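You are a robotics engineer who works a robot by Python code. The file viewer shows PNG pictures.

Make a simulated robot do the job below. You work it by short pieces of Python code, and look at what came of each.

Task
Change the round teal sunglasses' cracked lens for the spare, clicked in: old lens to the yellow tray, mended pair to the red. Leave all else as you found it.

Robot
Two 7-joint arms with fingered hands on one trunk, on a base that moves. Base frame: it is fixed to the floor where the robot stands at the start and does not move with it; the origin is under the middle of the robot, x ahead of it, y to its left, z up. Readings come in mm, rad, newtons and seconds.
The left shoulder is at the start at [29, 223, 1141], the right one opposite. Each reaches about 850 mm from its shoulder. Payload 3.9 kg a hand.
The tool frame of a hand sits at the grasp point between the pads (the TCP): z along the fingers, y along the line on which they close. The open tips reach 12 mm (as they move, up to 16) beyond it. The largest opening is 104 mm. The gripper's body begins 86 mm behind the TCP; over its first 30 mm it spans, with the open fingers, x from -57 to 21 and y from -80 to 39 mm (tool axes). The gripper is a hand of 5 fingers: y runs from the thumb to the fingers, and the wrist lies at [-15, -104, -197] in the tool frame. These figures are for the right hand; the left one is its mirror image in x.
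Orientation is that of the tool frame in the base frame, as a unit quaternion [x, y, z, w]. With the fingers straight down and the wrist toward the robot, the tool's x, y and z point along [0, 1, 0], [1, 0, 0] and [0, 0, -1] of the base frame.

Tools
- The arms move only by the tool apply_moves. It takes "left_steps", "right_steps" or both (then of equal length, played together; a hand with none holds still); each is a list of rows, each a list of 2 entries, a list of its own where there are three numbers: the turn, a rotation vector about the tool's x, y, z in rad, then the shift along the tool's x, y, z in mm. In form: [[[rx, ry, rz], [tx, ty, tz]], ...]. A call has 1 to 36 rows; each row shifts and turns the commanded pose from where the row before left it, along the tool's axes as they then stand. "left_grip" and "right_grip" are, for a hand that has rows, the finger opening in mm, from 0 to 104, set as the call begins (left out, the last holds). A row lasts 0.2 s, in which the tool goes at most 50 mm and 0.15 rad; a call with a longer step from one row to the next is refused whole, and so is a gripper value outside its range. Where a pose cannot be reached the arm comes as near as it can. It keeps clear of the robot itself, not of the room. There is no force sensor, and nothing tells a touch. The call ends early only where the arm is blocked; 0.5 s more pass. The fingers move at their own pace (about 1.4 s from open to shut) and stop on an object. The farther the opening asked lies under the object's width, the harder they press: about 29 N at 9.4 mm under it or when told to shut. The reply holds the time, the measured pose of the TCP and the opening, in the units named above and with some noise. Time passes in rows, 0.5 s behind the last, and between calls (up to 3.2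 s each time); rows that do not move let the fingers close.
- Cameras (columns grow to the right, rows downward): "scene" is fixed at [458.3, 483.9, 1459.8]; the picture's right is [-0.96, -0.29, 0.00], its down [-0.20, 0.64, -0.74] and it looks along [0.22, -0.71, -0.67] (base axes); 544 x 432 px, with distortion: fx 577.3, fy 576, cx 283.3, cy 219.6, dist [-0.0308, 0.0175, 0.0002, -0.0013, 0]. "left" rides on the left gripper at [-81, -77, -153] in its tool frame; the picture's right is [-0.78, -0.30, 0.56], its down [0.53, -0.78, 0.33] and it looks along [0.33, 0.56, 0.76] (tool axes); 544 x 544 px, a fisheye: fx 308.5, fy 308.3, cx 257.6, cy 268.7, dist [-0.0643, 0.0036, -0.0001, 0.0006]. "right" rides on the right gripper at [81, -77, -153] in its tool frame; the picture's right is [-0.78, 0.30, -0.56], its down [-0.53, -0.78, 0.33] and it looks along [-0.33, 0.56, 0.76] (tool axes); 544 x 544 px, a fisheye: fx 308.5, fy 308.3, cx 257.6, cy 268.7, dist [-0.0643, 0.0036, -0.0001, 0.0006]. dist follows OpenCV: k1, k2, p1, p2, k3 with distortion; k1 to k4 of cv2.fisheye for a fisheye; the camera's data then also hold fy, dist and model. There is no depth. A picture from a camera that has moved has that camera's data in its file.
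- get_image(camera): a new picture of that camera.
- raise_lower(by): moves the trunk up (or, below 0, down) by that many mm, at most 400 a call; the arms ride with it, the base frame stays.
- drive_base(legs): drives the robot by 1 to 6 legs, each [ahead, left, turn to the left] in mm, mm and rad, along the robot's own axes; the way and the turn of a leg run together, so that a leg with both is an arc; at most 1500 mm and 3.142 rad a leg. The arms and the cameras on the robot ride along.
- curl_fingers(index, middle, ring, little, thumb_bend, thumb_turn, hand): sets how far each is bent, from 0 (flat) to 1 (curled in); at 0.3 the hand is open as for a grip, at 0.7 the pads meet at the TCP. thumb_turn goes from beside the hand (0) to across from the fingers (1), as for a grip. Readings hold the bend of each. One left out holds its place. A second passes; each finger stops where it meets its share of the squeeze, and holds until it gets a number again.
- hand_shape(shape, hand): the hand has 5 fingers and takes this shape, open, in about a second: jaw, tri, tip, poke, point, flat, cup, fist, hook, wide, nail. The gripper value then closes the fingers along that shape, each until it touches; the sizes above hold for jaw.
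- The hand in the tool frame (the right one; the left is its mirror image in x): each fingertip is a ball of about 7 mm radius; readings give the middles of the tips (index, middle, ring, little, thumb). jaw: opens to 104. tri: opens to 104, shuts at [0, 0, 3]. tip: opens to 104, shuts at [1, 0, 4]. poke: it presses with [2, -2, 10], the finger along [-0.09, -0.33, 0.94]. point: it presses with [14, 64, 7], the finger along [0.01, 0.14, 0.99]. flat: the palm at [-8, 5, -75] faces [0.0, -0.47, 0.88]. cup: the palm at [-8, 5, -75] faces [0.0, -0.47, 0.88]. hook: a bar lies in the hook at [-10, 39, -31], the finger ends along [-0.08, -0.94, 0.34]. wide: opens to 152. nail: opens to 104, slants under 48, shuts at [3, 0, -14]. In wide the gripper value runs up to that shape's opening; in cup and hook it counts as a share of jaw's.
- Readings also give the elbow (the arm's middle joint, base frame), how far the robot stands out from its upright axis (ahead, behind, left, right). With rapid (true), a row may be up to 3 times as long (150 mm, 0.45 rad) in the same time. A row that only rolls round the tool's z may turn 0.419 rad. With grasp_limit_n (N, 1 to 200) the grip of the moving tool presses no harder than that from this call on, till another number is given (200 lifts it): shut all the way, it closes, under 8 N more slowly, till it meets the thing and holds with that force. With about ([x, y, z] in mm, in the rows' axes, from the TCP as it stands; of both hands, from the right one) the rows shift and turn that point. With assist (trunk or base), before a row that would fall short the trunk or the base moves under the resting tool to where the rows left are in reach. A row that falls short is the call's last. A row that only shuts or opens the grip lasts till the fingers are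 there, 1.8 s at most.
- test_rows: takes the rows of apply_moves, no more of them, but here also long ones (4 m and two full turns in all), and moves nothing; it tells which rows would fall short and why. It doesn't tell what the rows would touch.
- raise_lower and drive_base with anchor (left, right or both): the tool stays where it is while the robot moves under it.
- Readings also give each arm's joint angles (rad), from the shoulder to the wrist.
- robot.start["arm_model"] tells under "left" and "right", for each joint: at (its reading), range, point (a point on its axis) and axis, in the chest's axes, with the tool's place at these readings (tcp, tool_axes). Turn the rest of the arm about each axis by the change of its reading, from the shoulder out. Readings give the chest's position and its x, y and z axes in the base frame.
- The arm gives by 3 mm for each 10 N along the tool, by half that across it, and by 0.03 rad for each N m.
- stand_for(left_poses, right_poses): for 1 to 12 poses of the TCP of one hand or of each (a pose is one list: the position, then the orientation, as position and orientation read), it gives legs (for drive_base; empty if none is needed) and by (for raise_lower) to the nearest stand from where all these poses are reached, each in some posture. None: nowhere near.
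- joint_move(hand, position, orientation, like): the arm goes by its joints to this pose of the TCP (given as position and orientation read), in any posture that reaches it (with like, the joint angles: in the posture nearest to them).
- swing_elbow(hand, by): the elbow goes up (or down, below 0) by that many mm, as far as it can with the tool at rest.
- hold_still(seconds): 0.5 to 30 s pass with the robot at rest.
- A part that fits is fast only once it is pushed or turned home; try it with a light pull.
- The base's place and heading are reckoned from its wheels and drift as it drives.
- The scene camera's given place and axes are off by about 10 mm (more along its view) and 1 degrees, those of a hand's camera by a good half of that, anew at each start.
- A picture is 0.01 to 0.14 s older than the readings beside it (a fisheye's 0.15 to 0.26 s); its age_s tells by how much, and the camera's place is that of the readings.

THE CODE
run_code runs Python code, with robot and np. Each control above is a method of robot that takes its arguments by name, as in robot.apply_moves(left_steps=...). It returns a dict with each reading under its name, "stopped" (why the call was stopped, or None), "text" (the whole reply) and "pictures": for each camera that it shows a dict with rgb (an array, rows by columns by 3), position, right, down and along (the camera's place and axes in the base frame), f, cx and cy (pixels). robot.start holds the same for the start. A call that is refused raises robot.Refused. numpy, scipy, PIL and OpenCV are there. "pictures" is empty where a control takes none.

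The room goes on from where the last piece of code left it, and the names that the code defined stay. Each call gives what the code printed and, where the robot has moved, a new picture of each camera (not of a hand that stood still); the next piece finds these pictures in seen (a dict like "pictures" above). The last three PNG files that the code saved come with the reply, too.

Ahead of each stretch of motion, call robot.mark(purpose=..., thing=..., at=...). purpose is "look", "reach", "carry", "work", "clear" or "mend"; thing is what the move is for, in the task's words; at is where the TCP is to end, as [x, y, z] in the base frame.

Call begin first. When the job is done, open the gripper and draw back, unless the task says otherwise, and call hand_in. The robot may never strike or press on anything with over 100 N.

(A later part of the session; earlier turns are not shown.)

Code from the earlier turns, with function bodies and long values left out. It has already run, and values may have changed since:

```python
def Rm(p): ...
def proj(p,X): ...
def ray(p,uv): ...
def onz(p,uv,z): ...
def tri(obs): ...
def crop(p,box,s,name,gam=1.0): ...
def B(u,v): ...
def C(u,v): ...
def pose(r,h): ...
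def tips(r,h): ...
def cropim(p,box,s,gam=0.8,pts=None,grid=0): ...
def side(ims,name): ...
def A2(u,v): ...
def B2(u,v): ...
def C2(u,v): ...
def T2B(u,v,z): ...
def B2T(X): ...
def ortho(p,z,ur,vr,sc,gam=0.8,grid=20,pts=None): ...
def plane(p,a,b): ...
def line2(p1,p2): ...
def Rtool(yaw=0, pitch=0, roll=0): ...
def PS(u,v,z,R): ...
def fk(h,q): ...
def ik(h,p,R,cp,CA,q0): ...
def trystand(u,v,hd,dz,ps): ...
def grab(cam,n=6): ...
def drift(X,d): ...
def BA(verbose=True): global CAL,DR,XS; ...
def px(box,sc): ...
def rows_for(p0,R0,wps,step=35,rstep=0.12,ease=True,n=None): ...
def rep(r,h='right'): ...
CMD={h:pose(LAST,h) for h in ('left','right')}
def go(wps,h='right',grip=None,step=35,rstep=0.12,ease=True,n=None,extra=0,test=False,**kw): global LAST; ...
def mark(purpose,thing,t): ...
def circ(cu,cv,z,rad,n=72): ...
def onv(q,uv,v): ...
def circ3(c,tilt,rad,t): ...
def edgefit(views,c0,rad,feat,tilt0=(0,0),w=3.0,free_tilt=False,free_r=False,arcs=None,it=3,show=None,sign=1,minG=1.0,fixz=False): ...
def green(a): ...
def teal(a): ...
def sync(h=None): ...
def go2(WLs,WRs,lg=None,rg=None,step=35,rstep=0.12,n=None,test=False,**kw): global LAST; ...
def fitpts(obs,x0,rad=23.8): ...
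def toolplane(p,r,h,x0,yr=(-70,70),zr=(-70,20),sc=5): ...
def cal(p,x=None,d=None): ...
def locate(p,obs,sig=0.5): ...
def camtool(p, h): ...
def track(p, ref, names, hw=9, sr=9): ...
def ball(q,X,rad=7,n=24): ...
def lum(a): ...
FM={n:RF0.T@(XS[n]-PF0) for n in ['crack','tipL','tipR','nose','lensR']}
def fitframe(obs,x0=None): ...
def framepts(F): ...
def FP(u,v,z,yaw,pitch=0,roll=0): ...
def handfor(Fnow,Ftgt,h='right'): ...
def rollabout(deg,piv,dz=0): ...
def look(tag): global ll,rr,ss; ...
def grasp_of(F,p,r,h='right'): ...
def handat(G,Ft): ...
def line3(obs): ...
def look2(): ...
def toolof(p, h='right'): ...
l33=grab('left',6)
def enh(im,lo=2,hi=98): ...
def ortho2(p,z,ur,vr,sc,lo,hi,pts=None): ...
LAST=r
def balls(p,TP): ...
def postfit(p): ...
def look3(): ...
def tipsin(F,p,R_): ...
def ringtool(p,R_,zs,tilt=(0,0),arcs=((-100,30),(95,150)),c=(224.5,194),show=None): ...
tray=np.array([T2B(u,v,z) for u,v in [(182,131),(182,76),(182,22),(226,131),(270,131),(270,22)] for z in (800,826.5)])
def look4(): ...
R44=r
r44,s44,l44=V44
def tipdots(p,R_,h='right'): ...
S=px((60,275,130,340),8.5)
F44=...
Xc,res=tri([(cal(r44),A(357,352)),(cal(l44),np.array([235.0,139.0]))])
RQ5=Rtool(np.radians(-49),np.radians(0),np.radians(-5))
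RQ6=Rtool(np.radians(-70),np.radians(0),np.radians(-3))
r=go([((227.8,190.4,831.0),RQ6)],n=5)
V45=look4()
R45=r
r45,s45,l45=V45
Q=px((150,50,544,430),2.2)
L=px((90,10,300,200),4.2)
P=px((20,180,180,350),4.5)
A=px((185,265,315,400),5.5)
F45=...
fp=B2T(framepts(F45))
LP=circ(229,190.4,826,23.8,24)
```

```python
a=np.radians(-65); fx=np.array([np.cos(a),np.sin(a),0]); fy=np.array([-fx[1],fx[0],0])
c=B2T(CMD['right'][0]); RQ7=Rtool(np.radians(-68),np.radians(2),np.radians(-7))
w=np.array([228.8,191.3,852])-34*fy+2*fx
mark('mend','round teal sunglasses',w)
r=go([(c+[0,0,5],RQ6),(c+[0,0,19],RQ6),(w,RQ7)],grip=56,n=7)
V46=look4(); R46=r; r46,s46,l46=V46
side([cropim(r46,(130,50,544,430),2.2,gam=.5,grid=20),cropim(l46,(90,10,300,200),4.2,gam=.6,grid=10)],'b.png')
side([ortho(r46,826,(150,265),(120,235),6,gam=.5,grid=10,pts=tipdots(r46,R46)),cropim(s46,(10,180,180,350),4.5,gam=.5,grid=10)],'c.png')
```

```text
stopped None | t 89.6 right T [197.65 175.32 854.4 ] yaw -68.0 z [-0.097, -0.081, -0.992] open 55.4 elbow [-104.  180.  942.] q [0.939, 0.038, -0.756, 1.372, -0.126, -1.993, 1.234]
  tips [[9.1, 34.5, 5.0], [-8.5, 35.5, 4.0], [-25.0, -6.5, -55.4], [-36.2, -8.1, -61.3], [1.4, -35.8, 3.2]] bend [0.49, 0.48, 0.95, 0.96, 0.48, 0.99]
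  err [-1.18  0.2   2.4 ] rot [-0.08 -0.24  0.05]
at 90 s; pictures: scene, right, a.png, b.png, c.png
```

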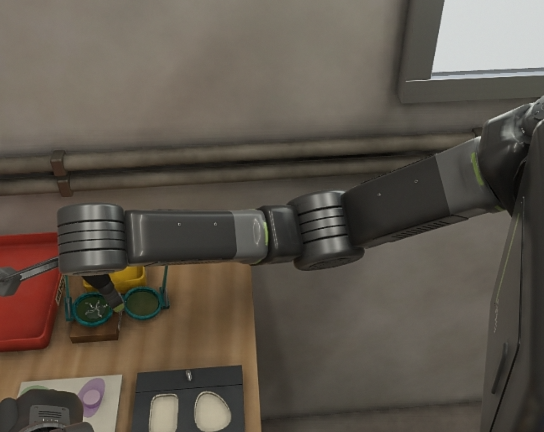

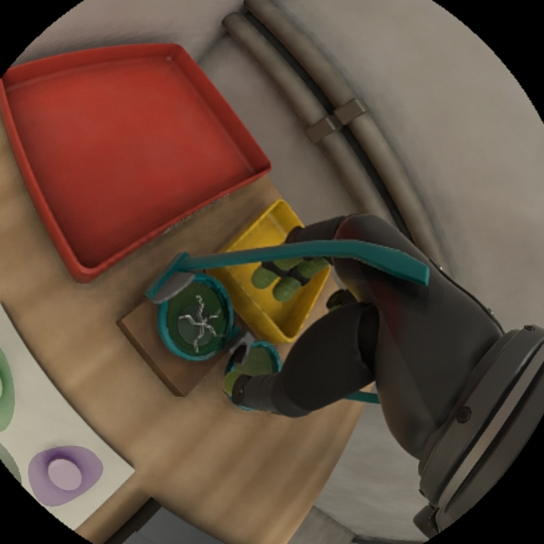

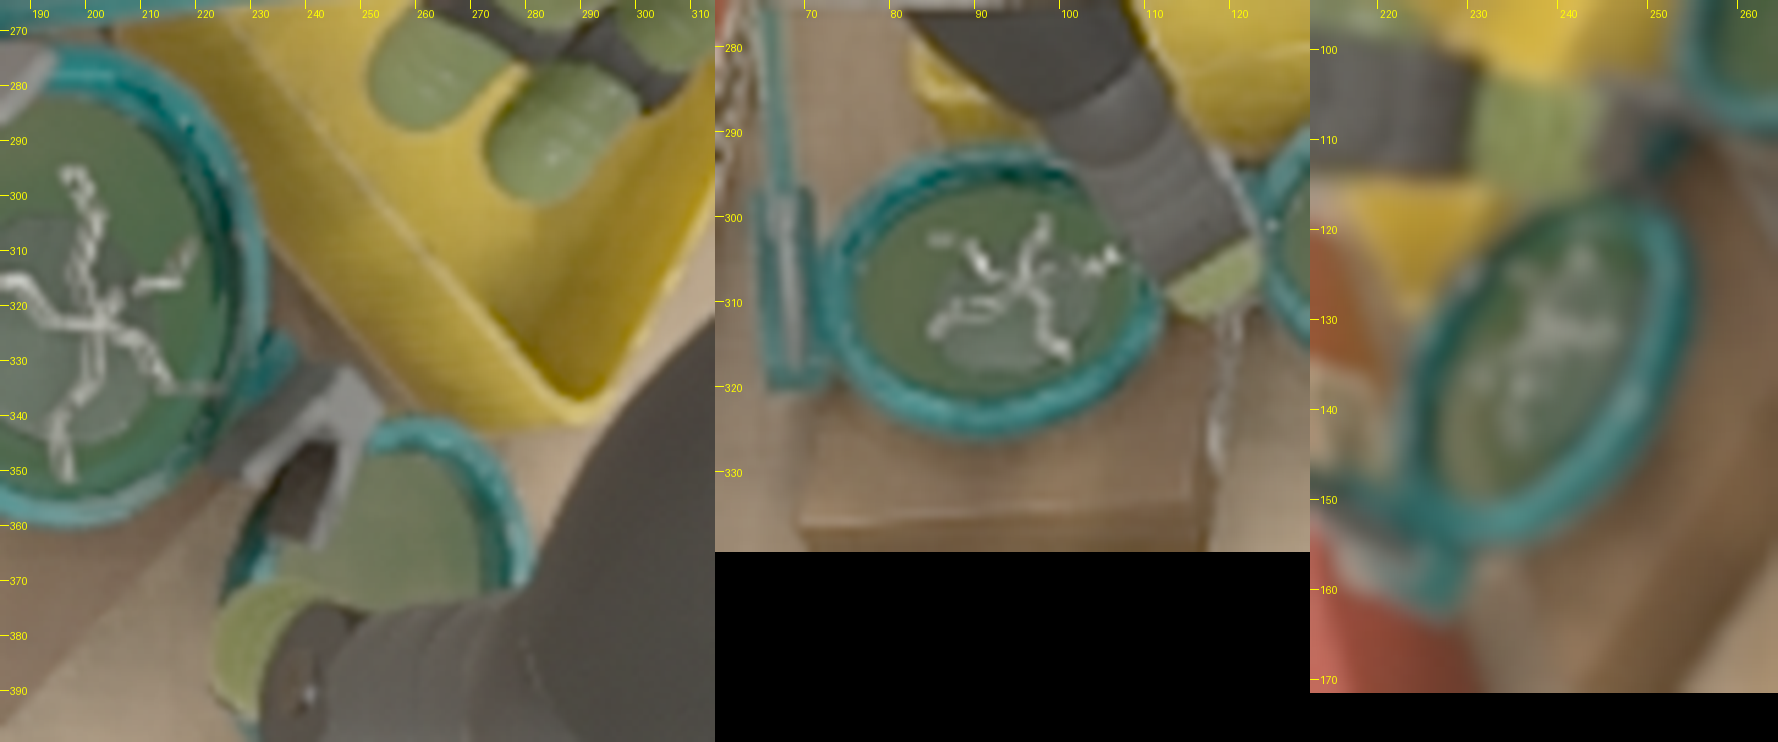

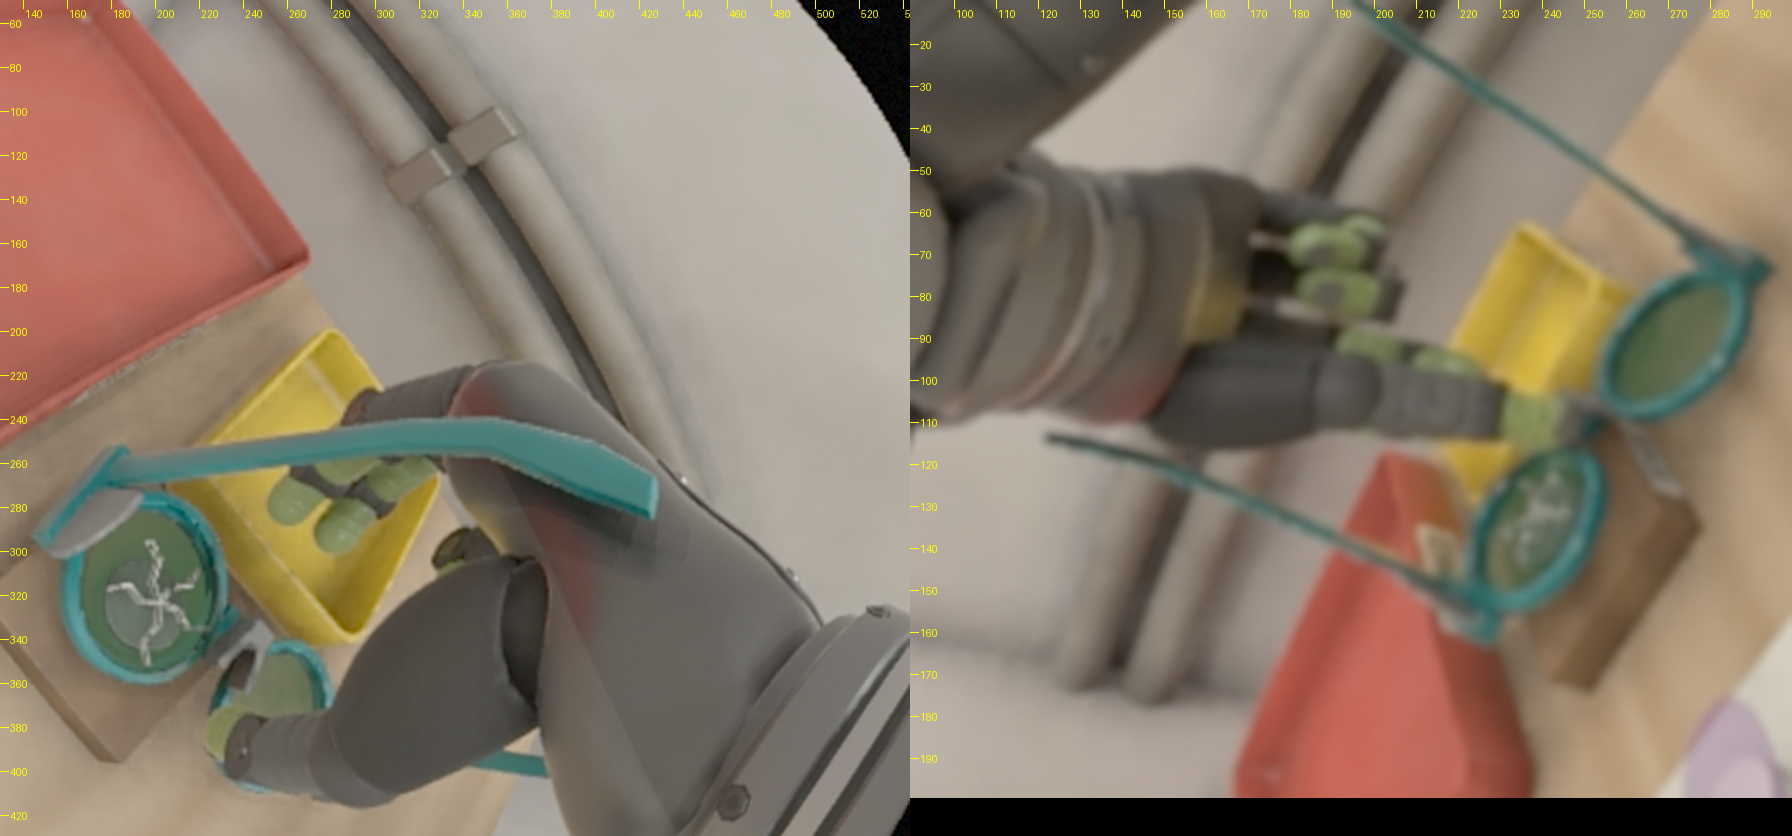

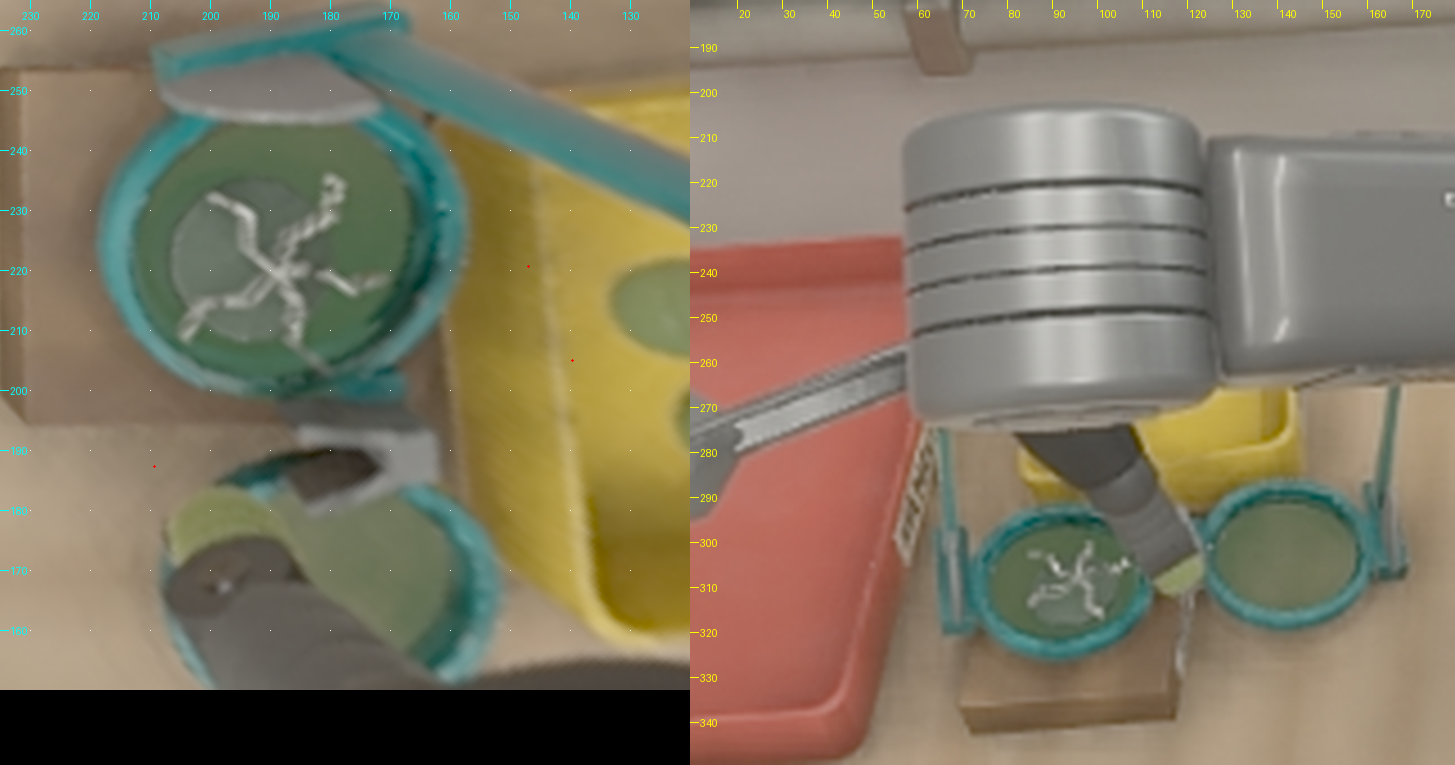

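```python
Q=px((130,50,544,430),2.2); L=px((90,10,300,200),4.2); P=px((10,180,180,350),4.5); A=px((185,265,315,400),5.5); S=px((60,275,130,340),8.5)
F46=fitframe([(r46,'tipL',Q(655,498)),(l46,'tipL',L(1047-910,437)),(r46,'nose',A(355,395)),(s46,'lensR',P(1290-690,562)),(l46,'lensR',L(1680-910,347)),(s46,'crack',S(1022-715,285)),(r46,'crack',A(97,320))],np.r_[224,190,822,0,0,-1.2])
tipsin(F46,r46,R46)
print('post in frame',F46[1].T@(T2B(224.4,193.1,823.8)-F46[0]))
print('right end',B2T(F46[0]+F46[1]@[0,-107,0]),'at block edge',B2T(F46[0]+F46[1]@[0,-30,0]))
side([cropim(r46,(135,250,310,420),3.5,gam=.5,pts=proj(cal(r46),np.r_[framepts(F46),circ(224.4,193.1,823.8,14,24)])),cropim(s46,(55,260,175,340),6,gam=.5,pts=proj(cal(s46),np.r_[framepts(F46)])),cropim(l46,(205,50,300,170),5,gam=.6,pts=proj(cal(l46),np.r_[framepts(F46)]))],'a.png')
print(R46['right_joint angles'])
```

```text
frame at [225.97 190.91 825.47] yaw,pitch(fwd),roll(left up) [-77.3   -9.17   9.9 ] res [-0.1  0.  -0.2 -0.7 -0.5  3.   0.8 -3.  -0.3 -4.4  0.1 -0.6 -3.3 -2.3]
tool [199.69 175.91 854.58]
index [220.59 146.93 849.93] in frame [ 45.09 -11.69  19.8 ] r 46.6
middle [204.84 139.58 853.03] in frame [ 49.24 -27.99  25.16] r 56.6
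thumb [187.21 209.3  849.8 ] in frame [-22.25 -28.4   33.62] r 36.1
post in frame [-2.71 -1.25 -1.06]
right end [123.79 164.88 807.3 ] at block edge [197.32 183.61 820.38]
[0.939, 0.038, -0.756, 1.372, -0.126, -1.993, 1.234]
at 90 s; pictures: a.png
```

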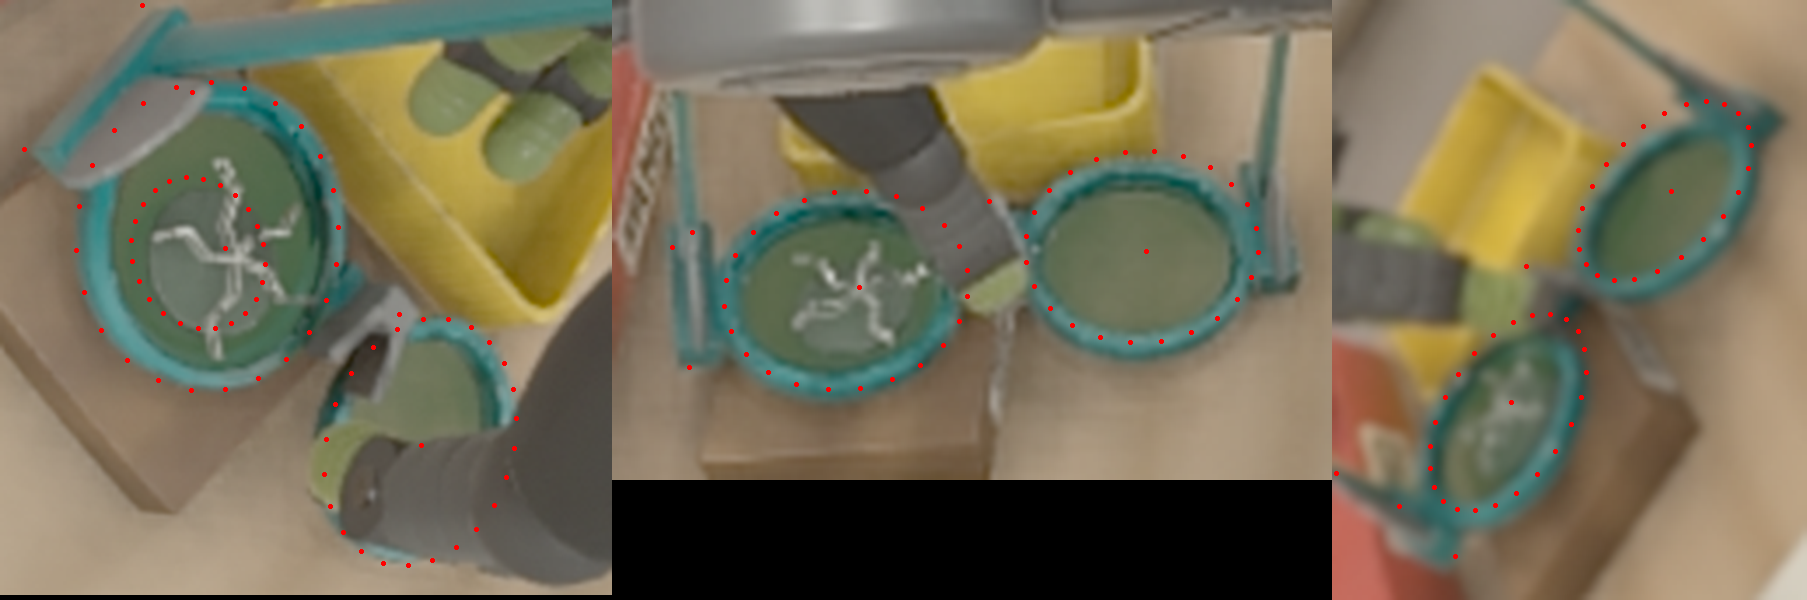

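```python
FM['cL']=np.array([0,0,3.3]); FM['cR']=np.array([0,-69.4,3.3])
obs46=[(r46,'tipL',Q(655,498)),(l46,'tipL',L(1047-910,437)),(r46,'nose',A(355,395)),(s46,'cL',np.array([92.5,308.8])),(s46,'cR',np.array([142.5,302.8])),(l46,'cR',np.array([271.7,91.1])),(l46,'cL',np.array([238.5,134.9])),(r46,'cL',np.array([195.4,316.6]))]
F46=fitframe(obs46,np.r_[224,190,822,0,0,-1.2])
tipsin(F46,r46,R46)
print('right end',B2T(F46[0]+F46[1]@[-13,-107,0]),'ring near bottoms',B2T(F46[0]+F46[1]@[-24,-69.4,0]),B2T(F46[0]+F46[1]@[-10,-23,0]))
Pt,Rt=toolof(r46)
for z,x_ in [(40,16),(80,14),(110,11),(130,4),(147,-4.6)]: print('temple in tool',Rt.T@(F46[0]+F46[1]@[x_,31.5,z]-Pt))
side([cropim(r46,(135,250,310,420),3.5,gam=.5,pts=proj(cal(r46),np.r_[framepts(F46),circ(224.4,193.1,823.8,14,24)])),cropim(s46,(55,260,175,340),6,gam=.5,pts=proj(cal(s46),np.r_[framepts(F46)])),cropim(l46,(205,50,300,170),5,gam=.6,pts=proj(cal(l46),np.r_[framepts(F46)]))],'a.png')
cropim(l46,(100,60,240,170),8,gam=.6,grid=10).save('b.png')
```

```text
frame at [227.61 191.17 825.35] yaw,pitch(fwd),roll(left up) [-78.43  -9.18  10.79] res [-0.1 -0.  -0.1 -0.8 -2.8  2.5  0.1 -1.  -0.5 -1.2 -0.9 -2.3 -0.1 -2.3 -0.7 -0.6]
tool [199.69 175.91 854.58]
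index [220.59 146.93 849.93] in frame [ 45.32 -12.18  20.21] r 46.9
middle [204.84 139.58 853.03] in frame [ 49.8  -28.33  25.75] r 57.3
thumb [187.21 209.3  849.8 ] in frame [-21.63 -30.01  34.49] r 37.0
right end [122.7  179.53 803.51] ring near bottoms [156.48 198.67 808.7 ] [203.63 195.63 819.51]
temple in tool [ 50.66   9.82 -23.68]
temple in tool [ 40.28   1.89 -61.54]
temple in tool [ 32.79  -5.52 -89.79]
temple in tool [  28.77  -15.34 -108.13]
temple in tool [  25.86  -26.27 -123.46]
at 90 s; pictures: a.png, b.png
```

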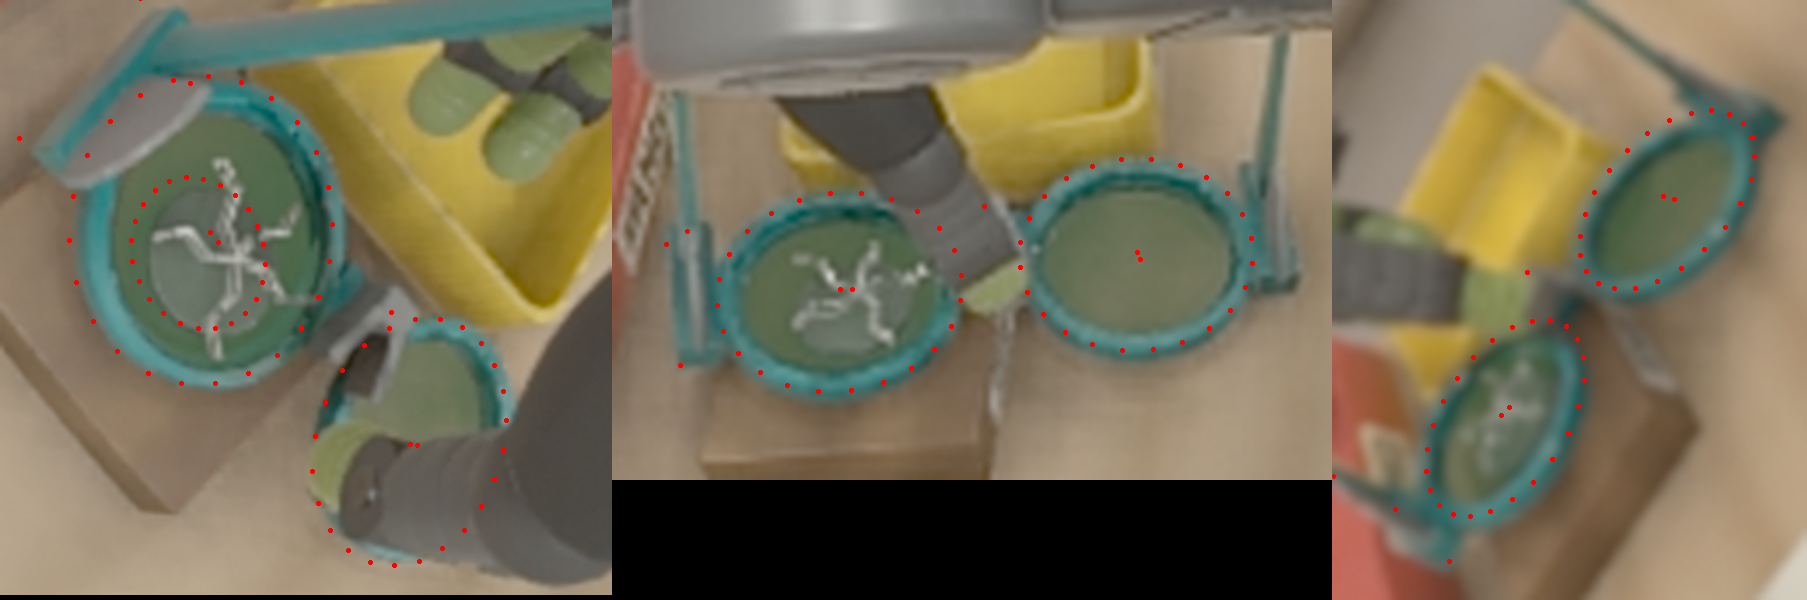

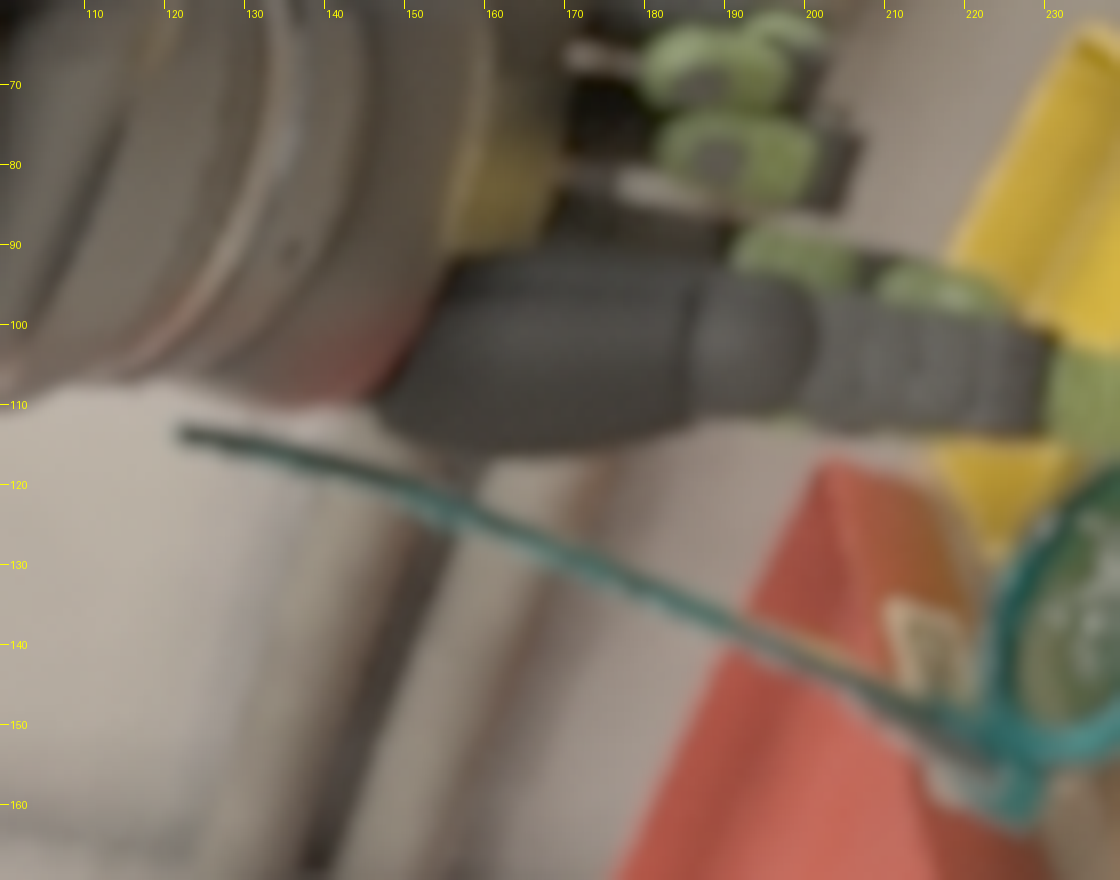

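```python
s46=grab('scene',16); l46=grab('left',16); l46['fix']=l33['fix']; r46=grab('right',10)
blkpts=np.array([T2B(u,v,z) for u in (194,256) for v in (157,227) for z in (800,813.8)])
side([cropim(s46,(58,280,135,348),11,gam=.5,grid=10,pts=proj(cal(s46),blkpts)),cropim(l46,(212,95,290,182),10,gam=.6,grid=10,pts=proj(cal(l46),blkpts))],'a.png')
side([cropim(r46,(105,245,300,405),6,gam=.5,grid=10,pts=proj(cal(r46),blkpts)),cropim(l46,(245,55,305,120),11,gam=.6,grid=10)],'b.png')
```

```text
at 90 s; pictures: a.png, b.png
```

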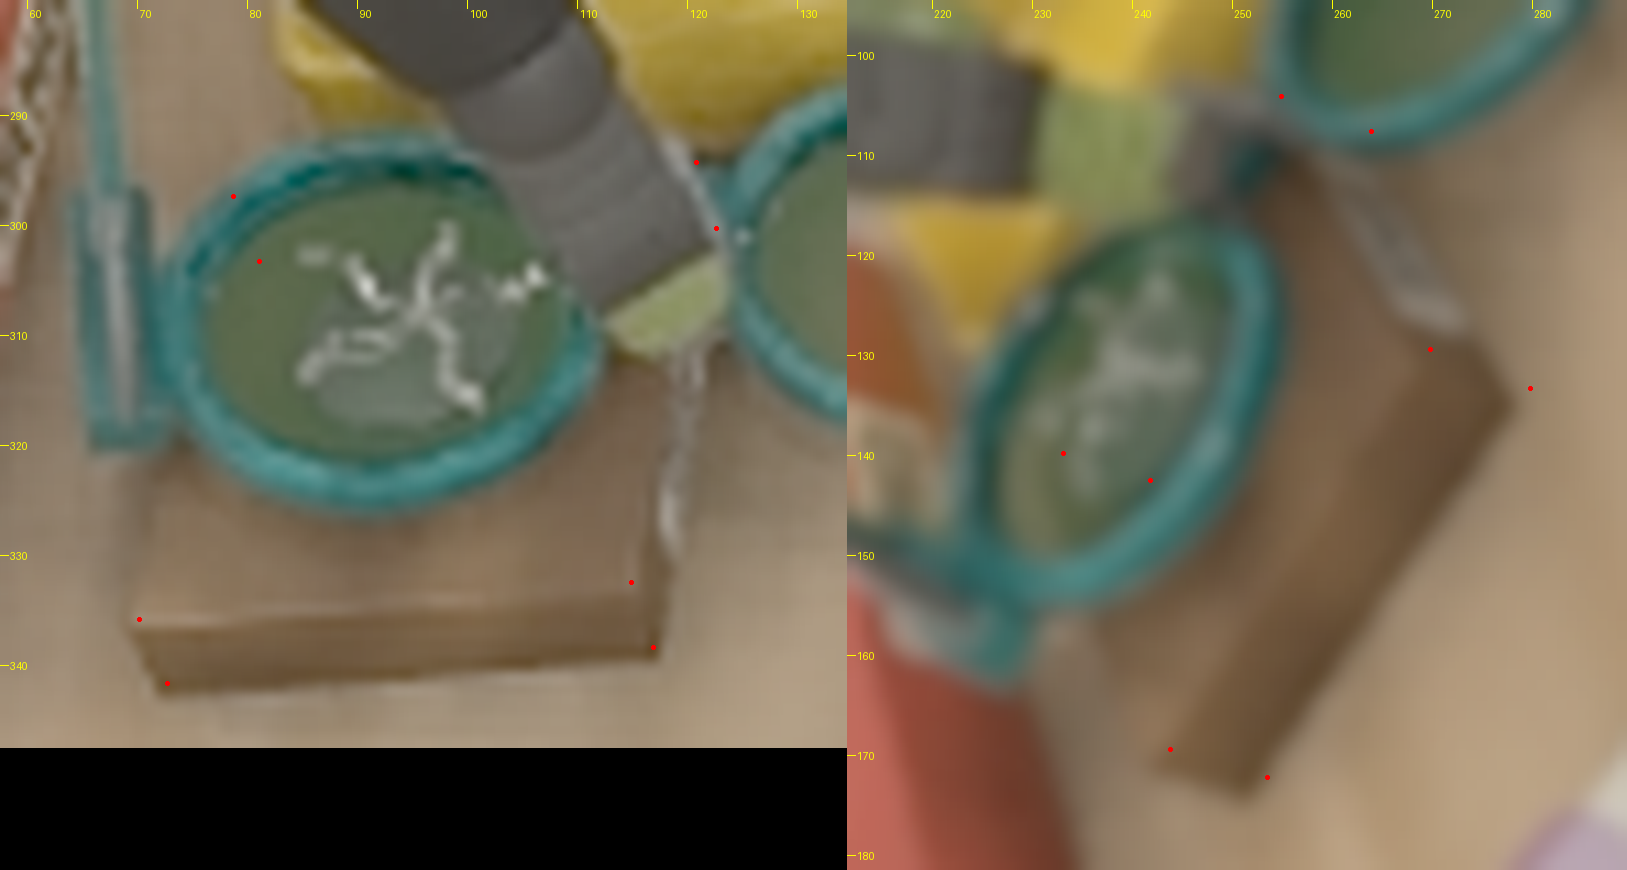

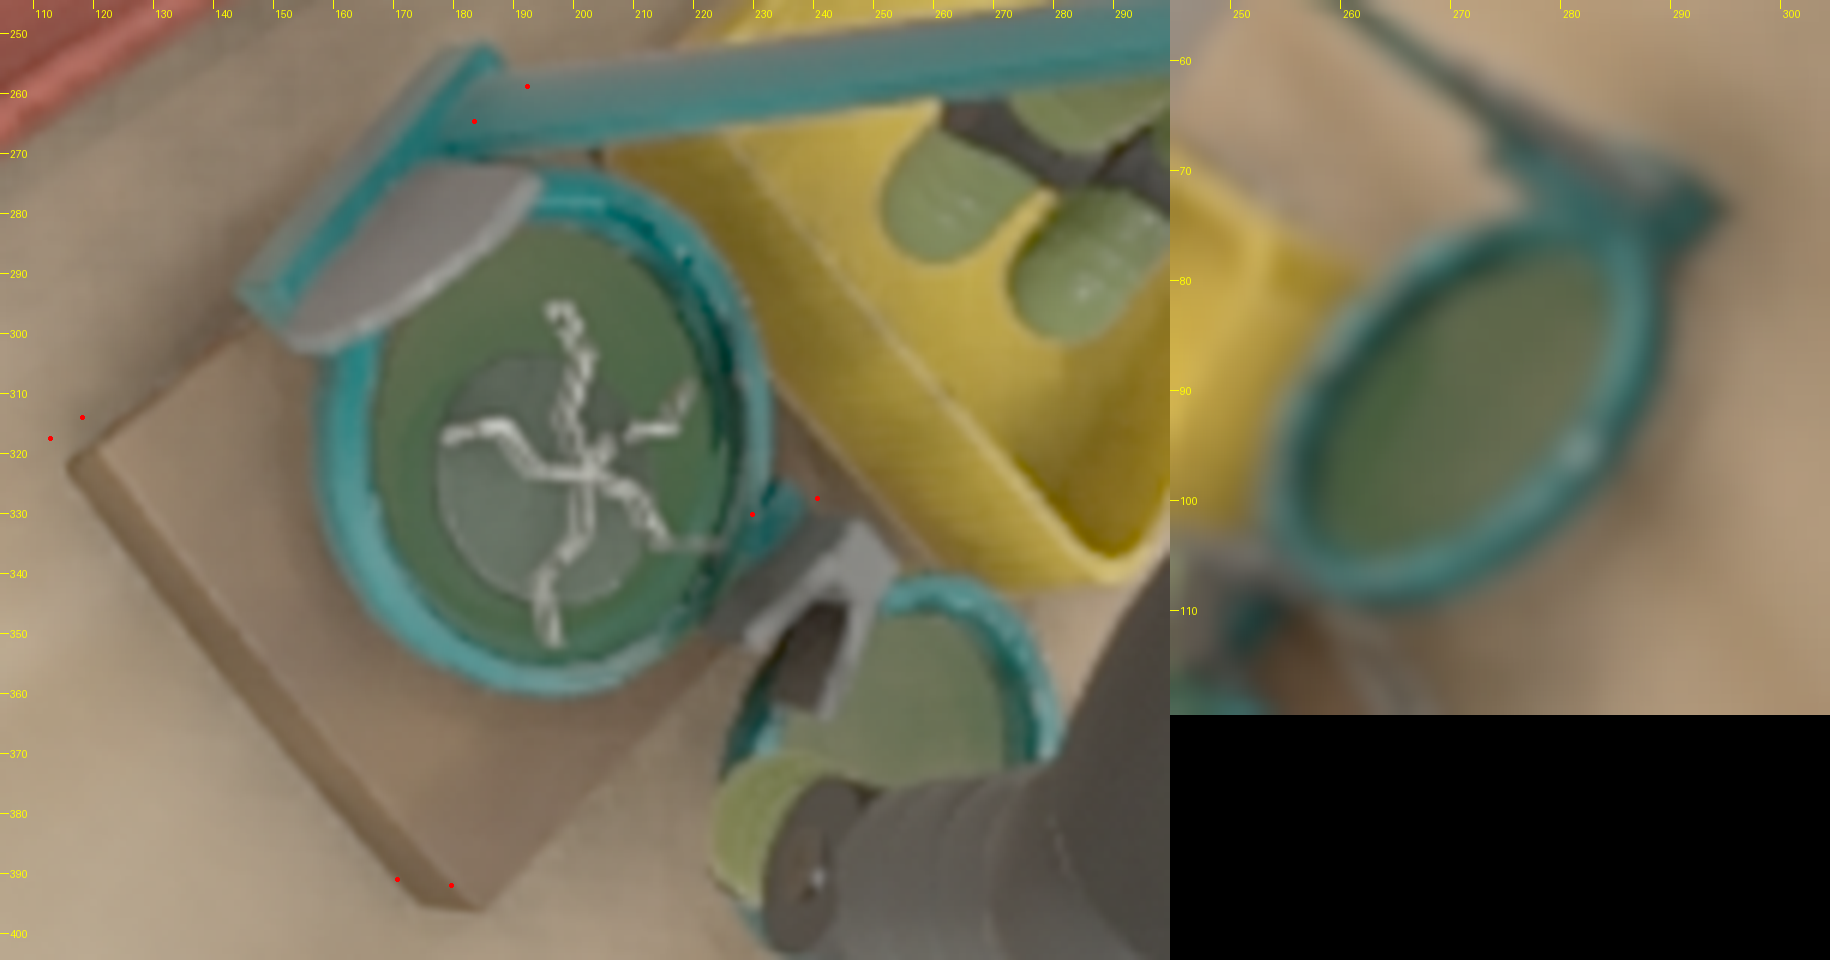

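```python
XS['blockf']=T2B(257,228.3,813.8); XS['blockf_low']=T2B(257,228.3,800)
A=px((105,245,300,405),6)
xp=postfit(r46); pc=proj(cal(r46),T2B(*xp[:3]))[0]
locate(r46,{'blockc':A(483,910),'blockc_low':A(425,905),'blockf':A(97,452),'blockf_low':A(67,467),'ped':pc})
print(B2T(camtool(r46,'right')(toolof(r46)[0])))
S=px((58,280,135,348),11)
Xc,res=tri([(cal(r46),A(587,472)),(cal(s46),S(423,310))]); print('crack',B2T(Xc),res, 'on z 827.5',B2T(onz(cal(r46),A(587,472),827.5)),B2T(onz(cal(s46),S(423,310),827.5)))
F46=fitframe(obs46[:1]+[(l46,)+o[1:] if o[0]['cam']=='left' else ((s46,)+o[1:] if o[0]['cam']=='scene' else (r46,)+o[1:]) for o in obs46[1:]],np.r_[224,190,822,0,0,-1.2])
side([ortho(r46,826.5,(185,265),(150,235),7,gam=.5,grid=10,pts=B2T(circ(224.4,193.1,823.8,14,24))),ortho(s46,826.5,(185,265),(150,235),7,gam=.5,grid=10)],'a.png')
for yaw,roll in [(-76,0),(-76,5),(-72,0)]:
    q,e,pts=ik('right',T2B(225,191,832),Rtool(np.radians(yaw),0,np.radians(roll)),np.array(LAST['chest position']),np.array(LAST['chest axes']).T,np.array(LAST['right_joint angles'])); print(yaw,roll,q.round(2),round(e,1))
```

```text
circle [221.31 191.27 823.8 ] tilt [-0. -0.] r 14.0 n [35] med 0.24
fix [ 0.02  0.22 -1.1 ] [-0.96 -1.41 -2.05] rms 0.54
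[202.43 177.94 854.86]
crack [222.86 190.29 826.61] [array([ 0.2, -0.1]), array([-0. ,  0.1])] on z 827.5 [223.14 190.98 827.5 ] [222.52 190.85 827.5 ]
frame at [229.79 191.91 824.98] yaw,pitch(fwd),roll(left up) [-77.41  -8.88  11.61] res [-0.3 -0.   0.2 -1.2 -1.6  1.4 -1.4 -0.3 -2.1 -0.7 -1.2 -0.4 -0.5 -0.6  0.6  0.3]
-76 0 [ 0.93 -0.04 -0.71  1.22 -0.15 -1.89  1.42] 0.0
-76 5 [ 0.88 -0.01 -0.69  1.31 -0.16 -1.86  1.45] 0.0
-72 0 [ 0.92 -0.02 -0.72  1.26 -0.13 -1.87  1.37] 0.0
at 90 s; pictures: a.png
```

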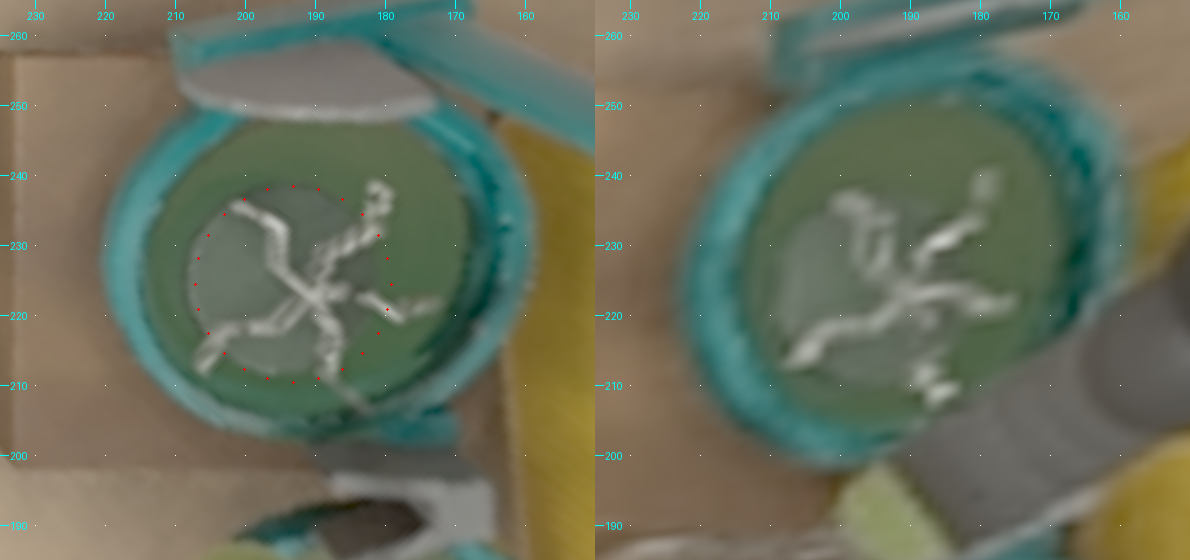

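```python
RQ8=Rtool(np.radians(-76),np.radians(-3),np.radians(5))
mark('reach','old lens',(226,191,848))
r=go([((207,180.5,853),Rtool(np.radians(-73),np.radians(-2),np.radians(4))),((224.6,190.3,846),RQ8)],grip=47,n=6)
V47=look4(); R47=r; r47,s47,l47=V47
side([cropim(r47,(130,50,544,430),2.2,gam=.5,grid=20),cropim(l47,(90,10,300,200),4.2,gam=.6,grid=10)],'b.png')
postfit(r47)
side([ortho(r47,826.5,(180,270),(145,235),7,gam=.5,grid=10,pts=tipdots(r47,R47)),cropim(s47,(10,180,180,350),4.5,gam=.5,grid=10)],'c.png')
```

```text
stopped None | t 91.2 right T [224.78 190.13 848.2 ] yaw -76.0 z [0.068, 0.069, -0.995] open 46.5 elbow [-103.  199.  935.] q [0.906, -0.019, -0.644, 1.333, -0.134, -1.901, 1.414]
  tips [[8.7, 30.2, 3.8], [-9.5, 30.8, 3.6], [-25.0, -6.5, -55.4], [-36.1, -8.0, -62.5], [0.0, -30.4, 3.2]] bend [0.52, 0.52, 0.95, 0.96, 0.52, 1.0]
  err [ 0.18 -0.17  2.2 ] rot [-0.26  0.15  0.06]
circle [224.16 195.04 823.8 ] tilt [0. 0.] r 14.0 n [31] med 1.2
at 91 s; pictures: scene, right, a.png, b.png, c.png
```

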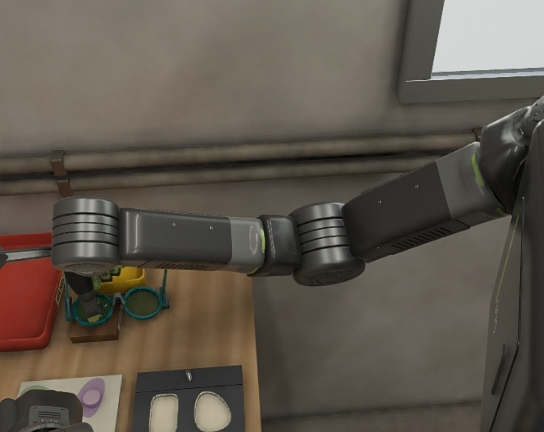

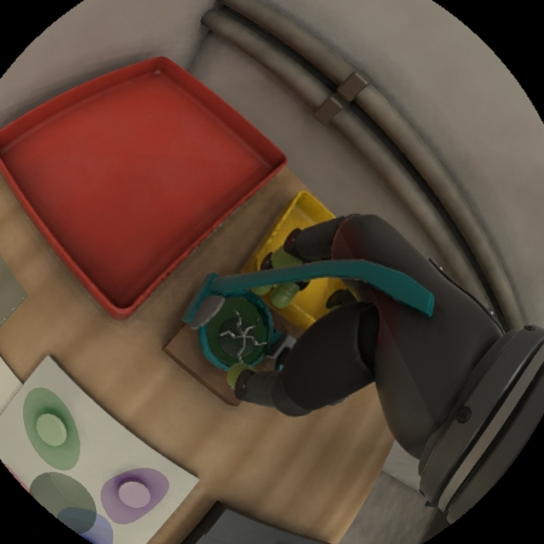

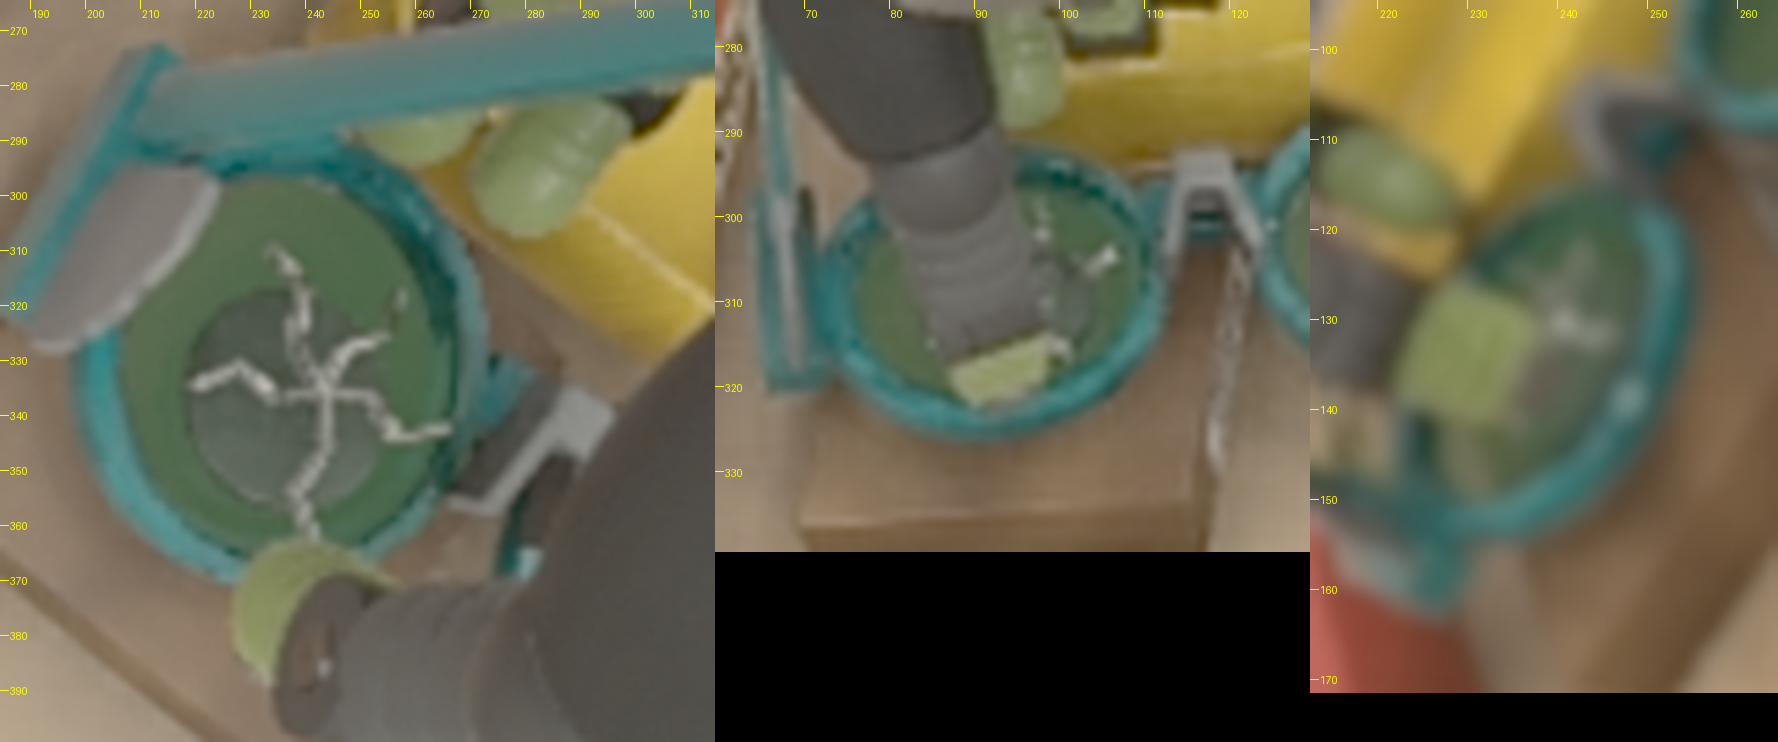

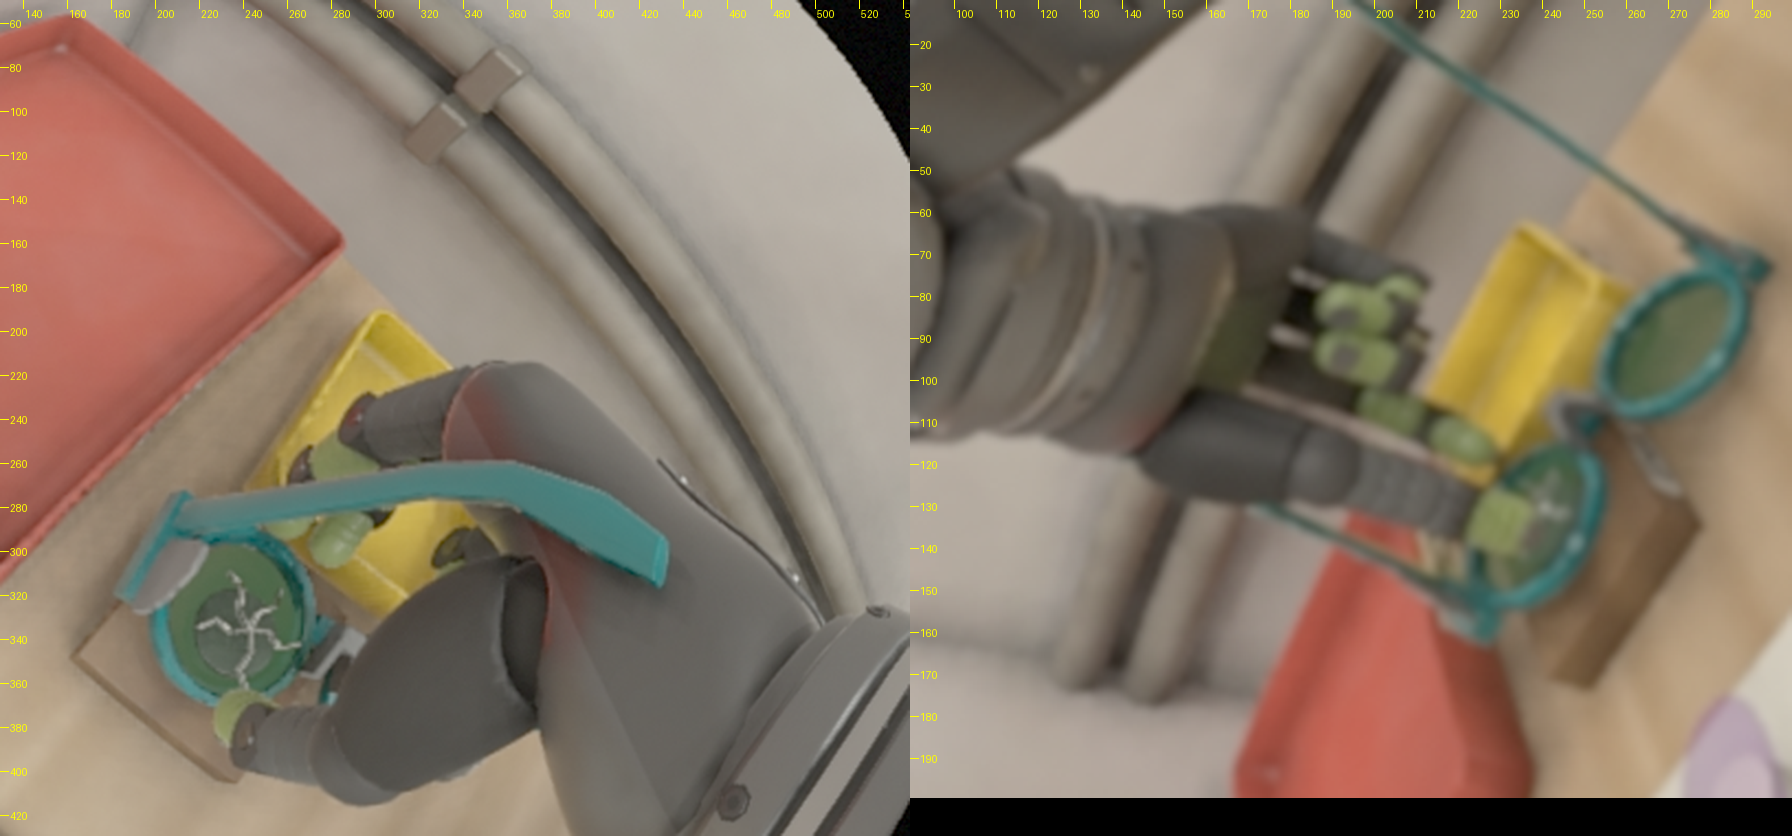

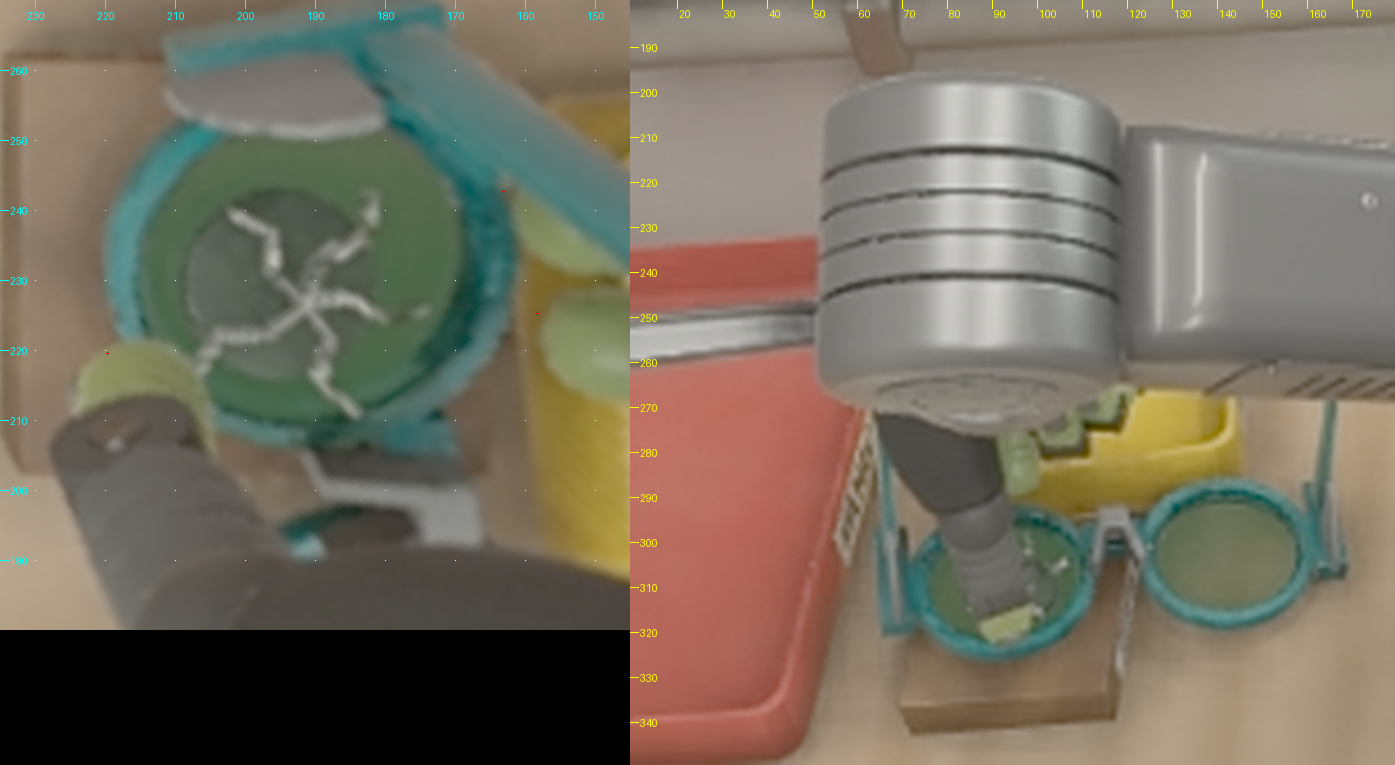

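```python
cropim(r47,(150,280,300,415),8,gam=.5,grid=10,pts=proj(cal(r47),np.array([XS[k] for k in ['blockc','blockc_low','blockf','blockf_low']]))).save('a.png')
Pt,Rt=toolof(r47); print(B2T(Pt))
TP=[Pt+Rt@t for t in np.array(R47['right_fingertips'])[[0,1,4]]]
side([cropim(s47,(65,270,125,335),10,gam=.5,grid=10,pts=balls(s47,TP)),cropim(l47,(208,100,265,165),10,gam=.6,pts=balls(l47,TP))],'b.png')
```

```text
[226.67 189.99 847.28]
at 91 s; pictures: a.png, b.png
```

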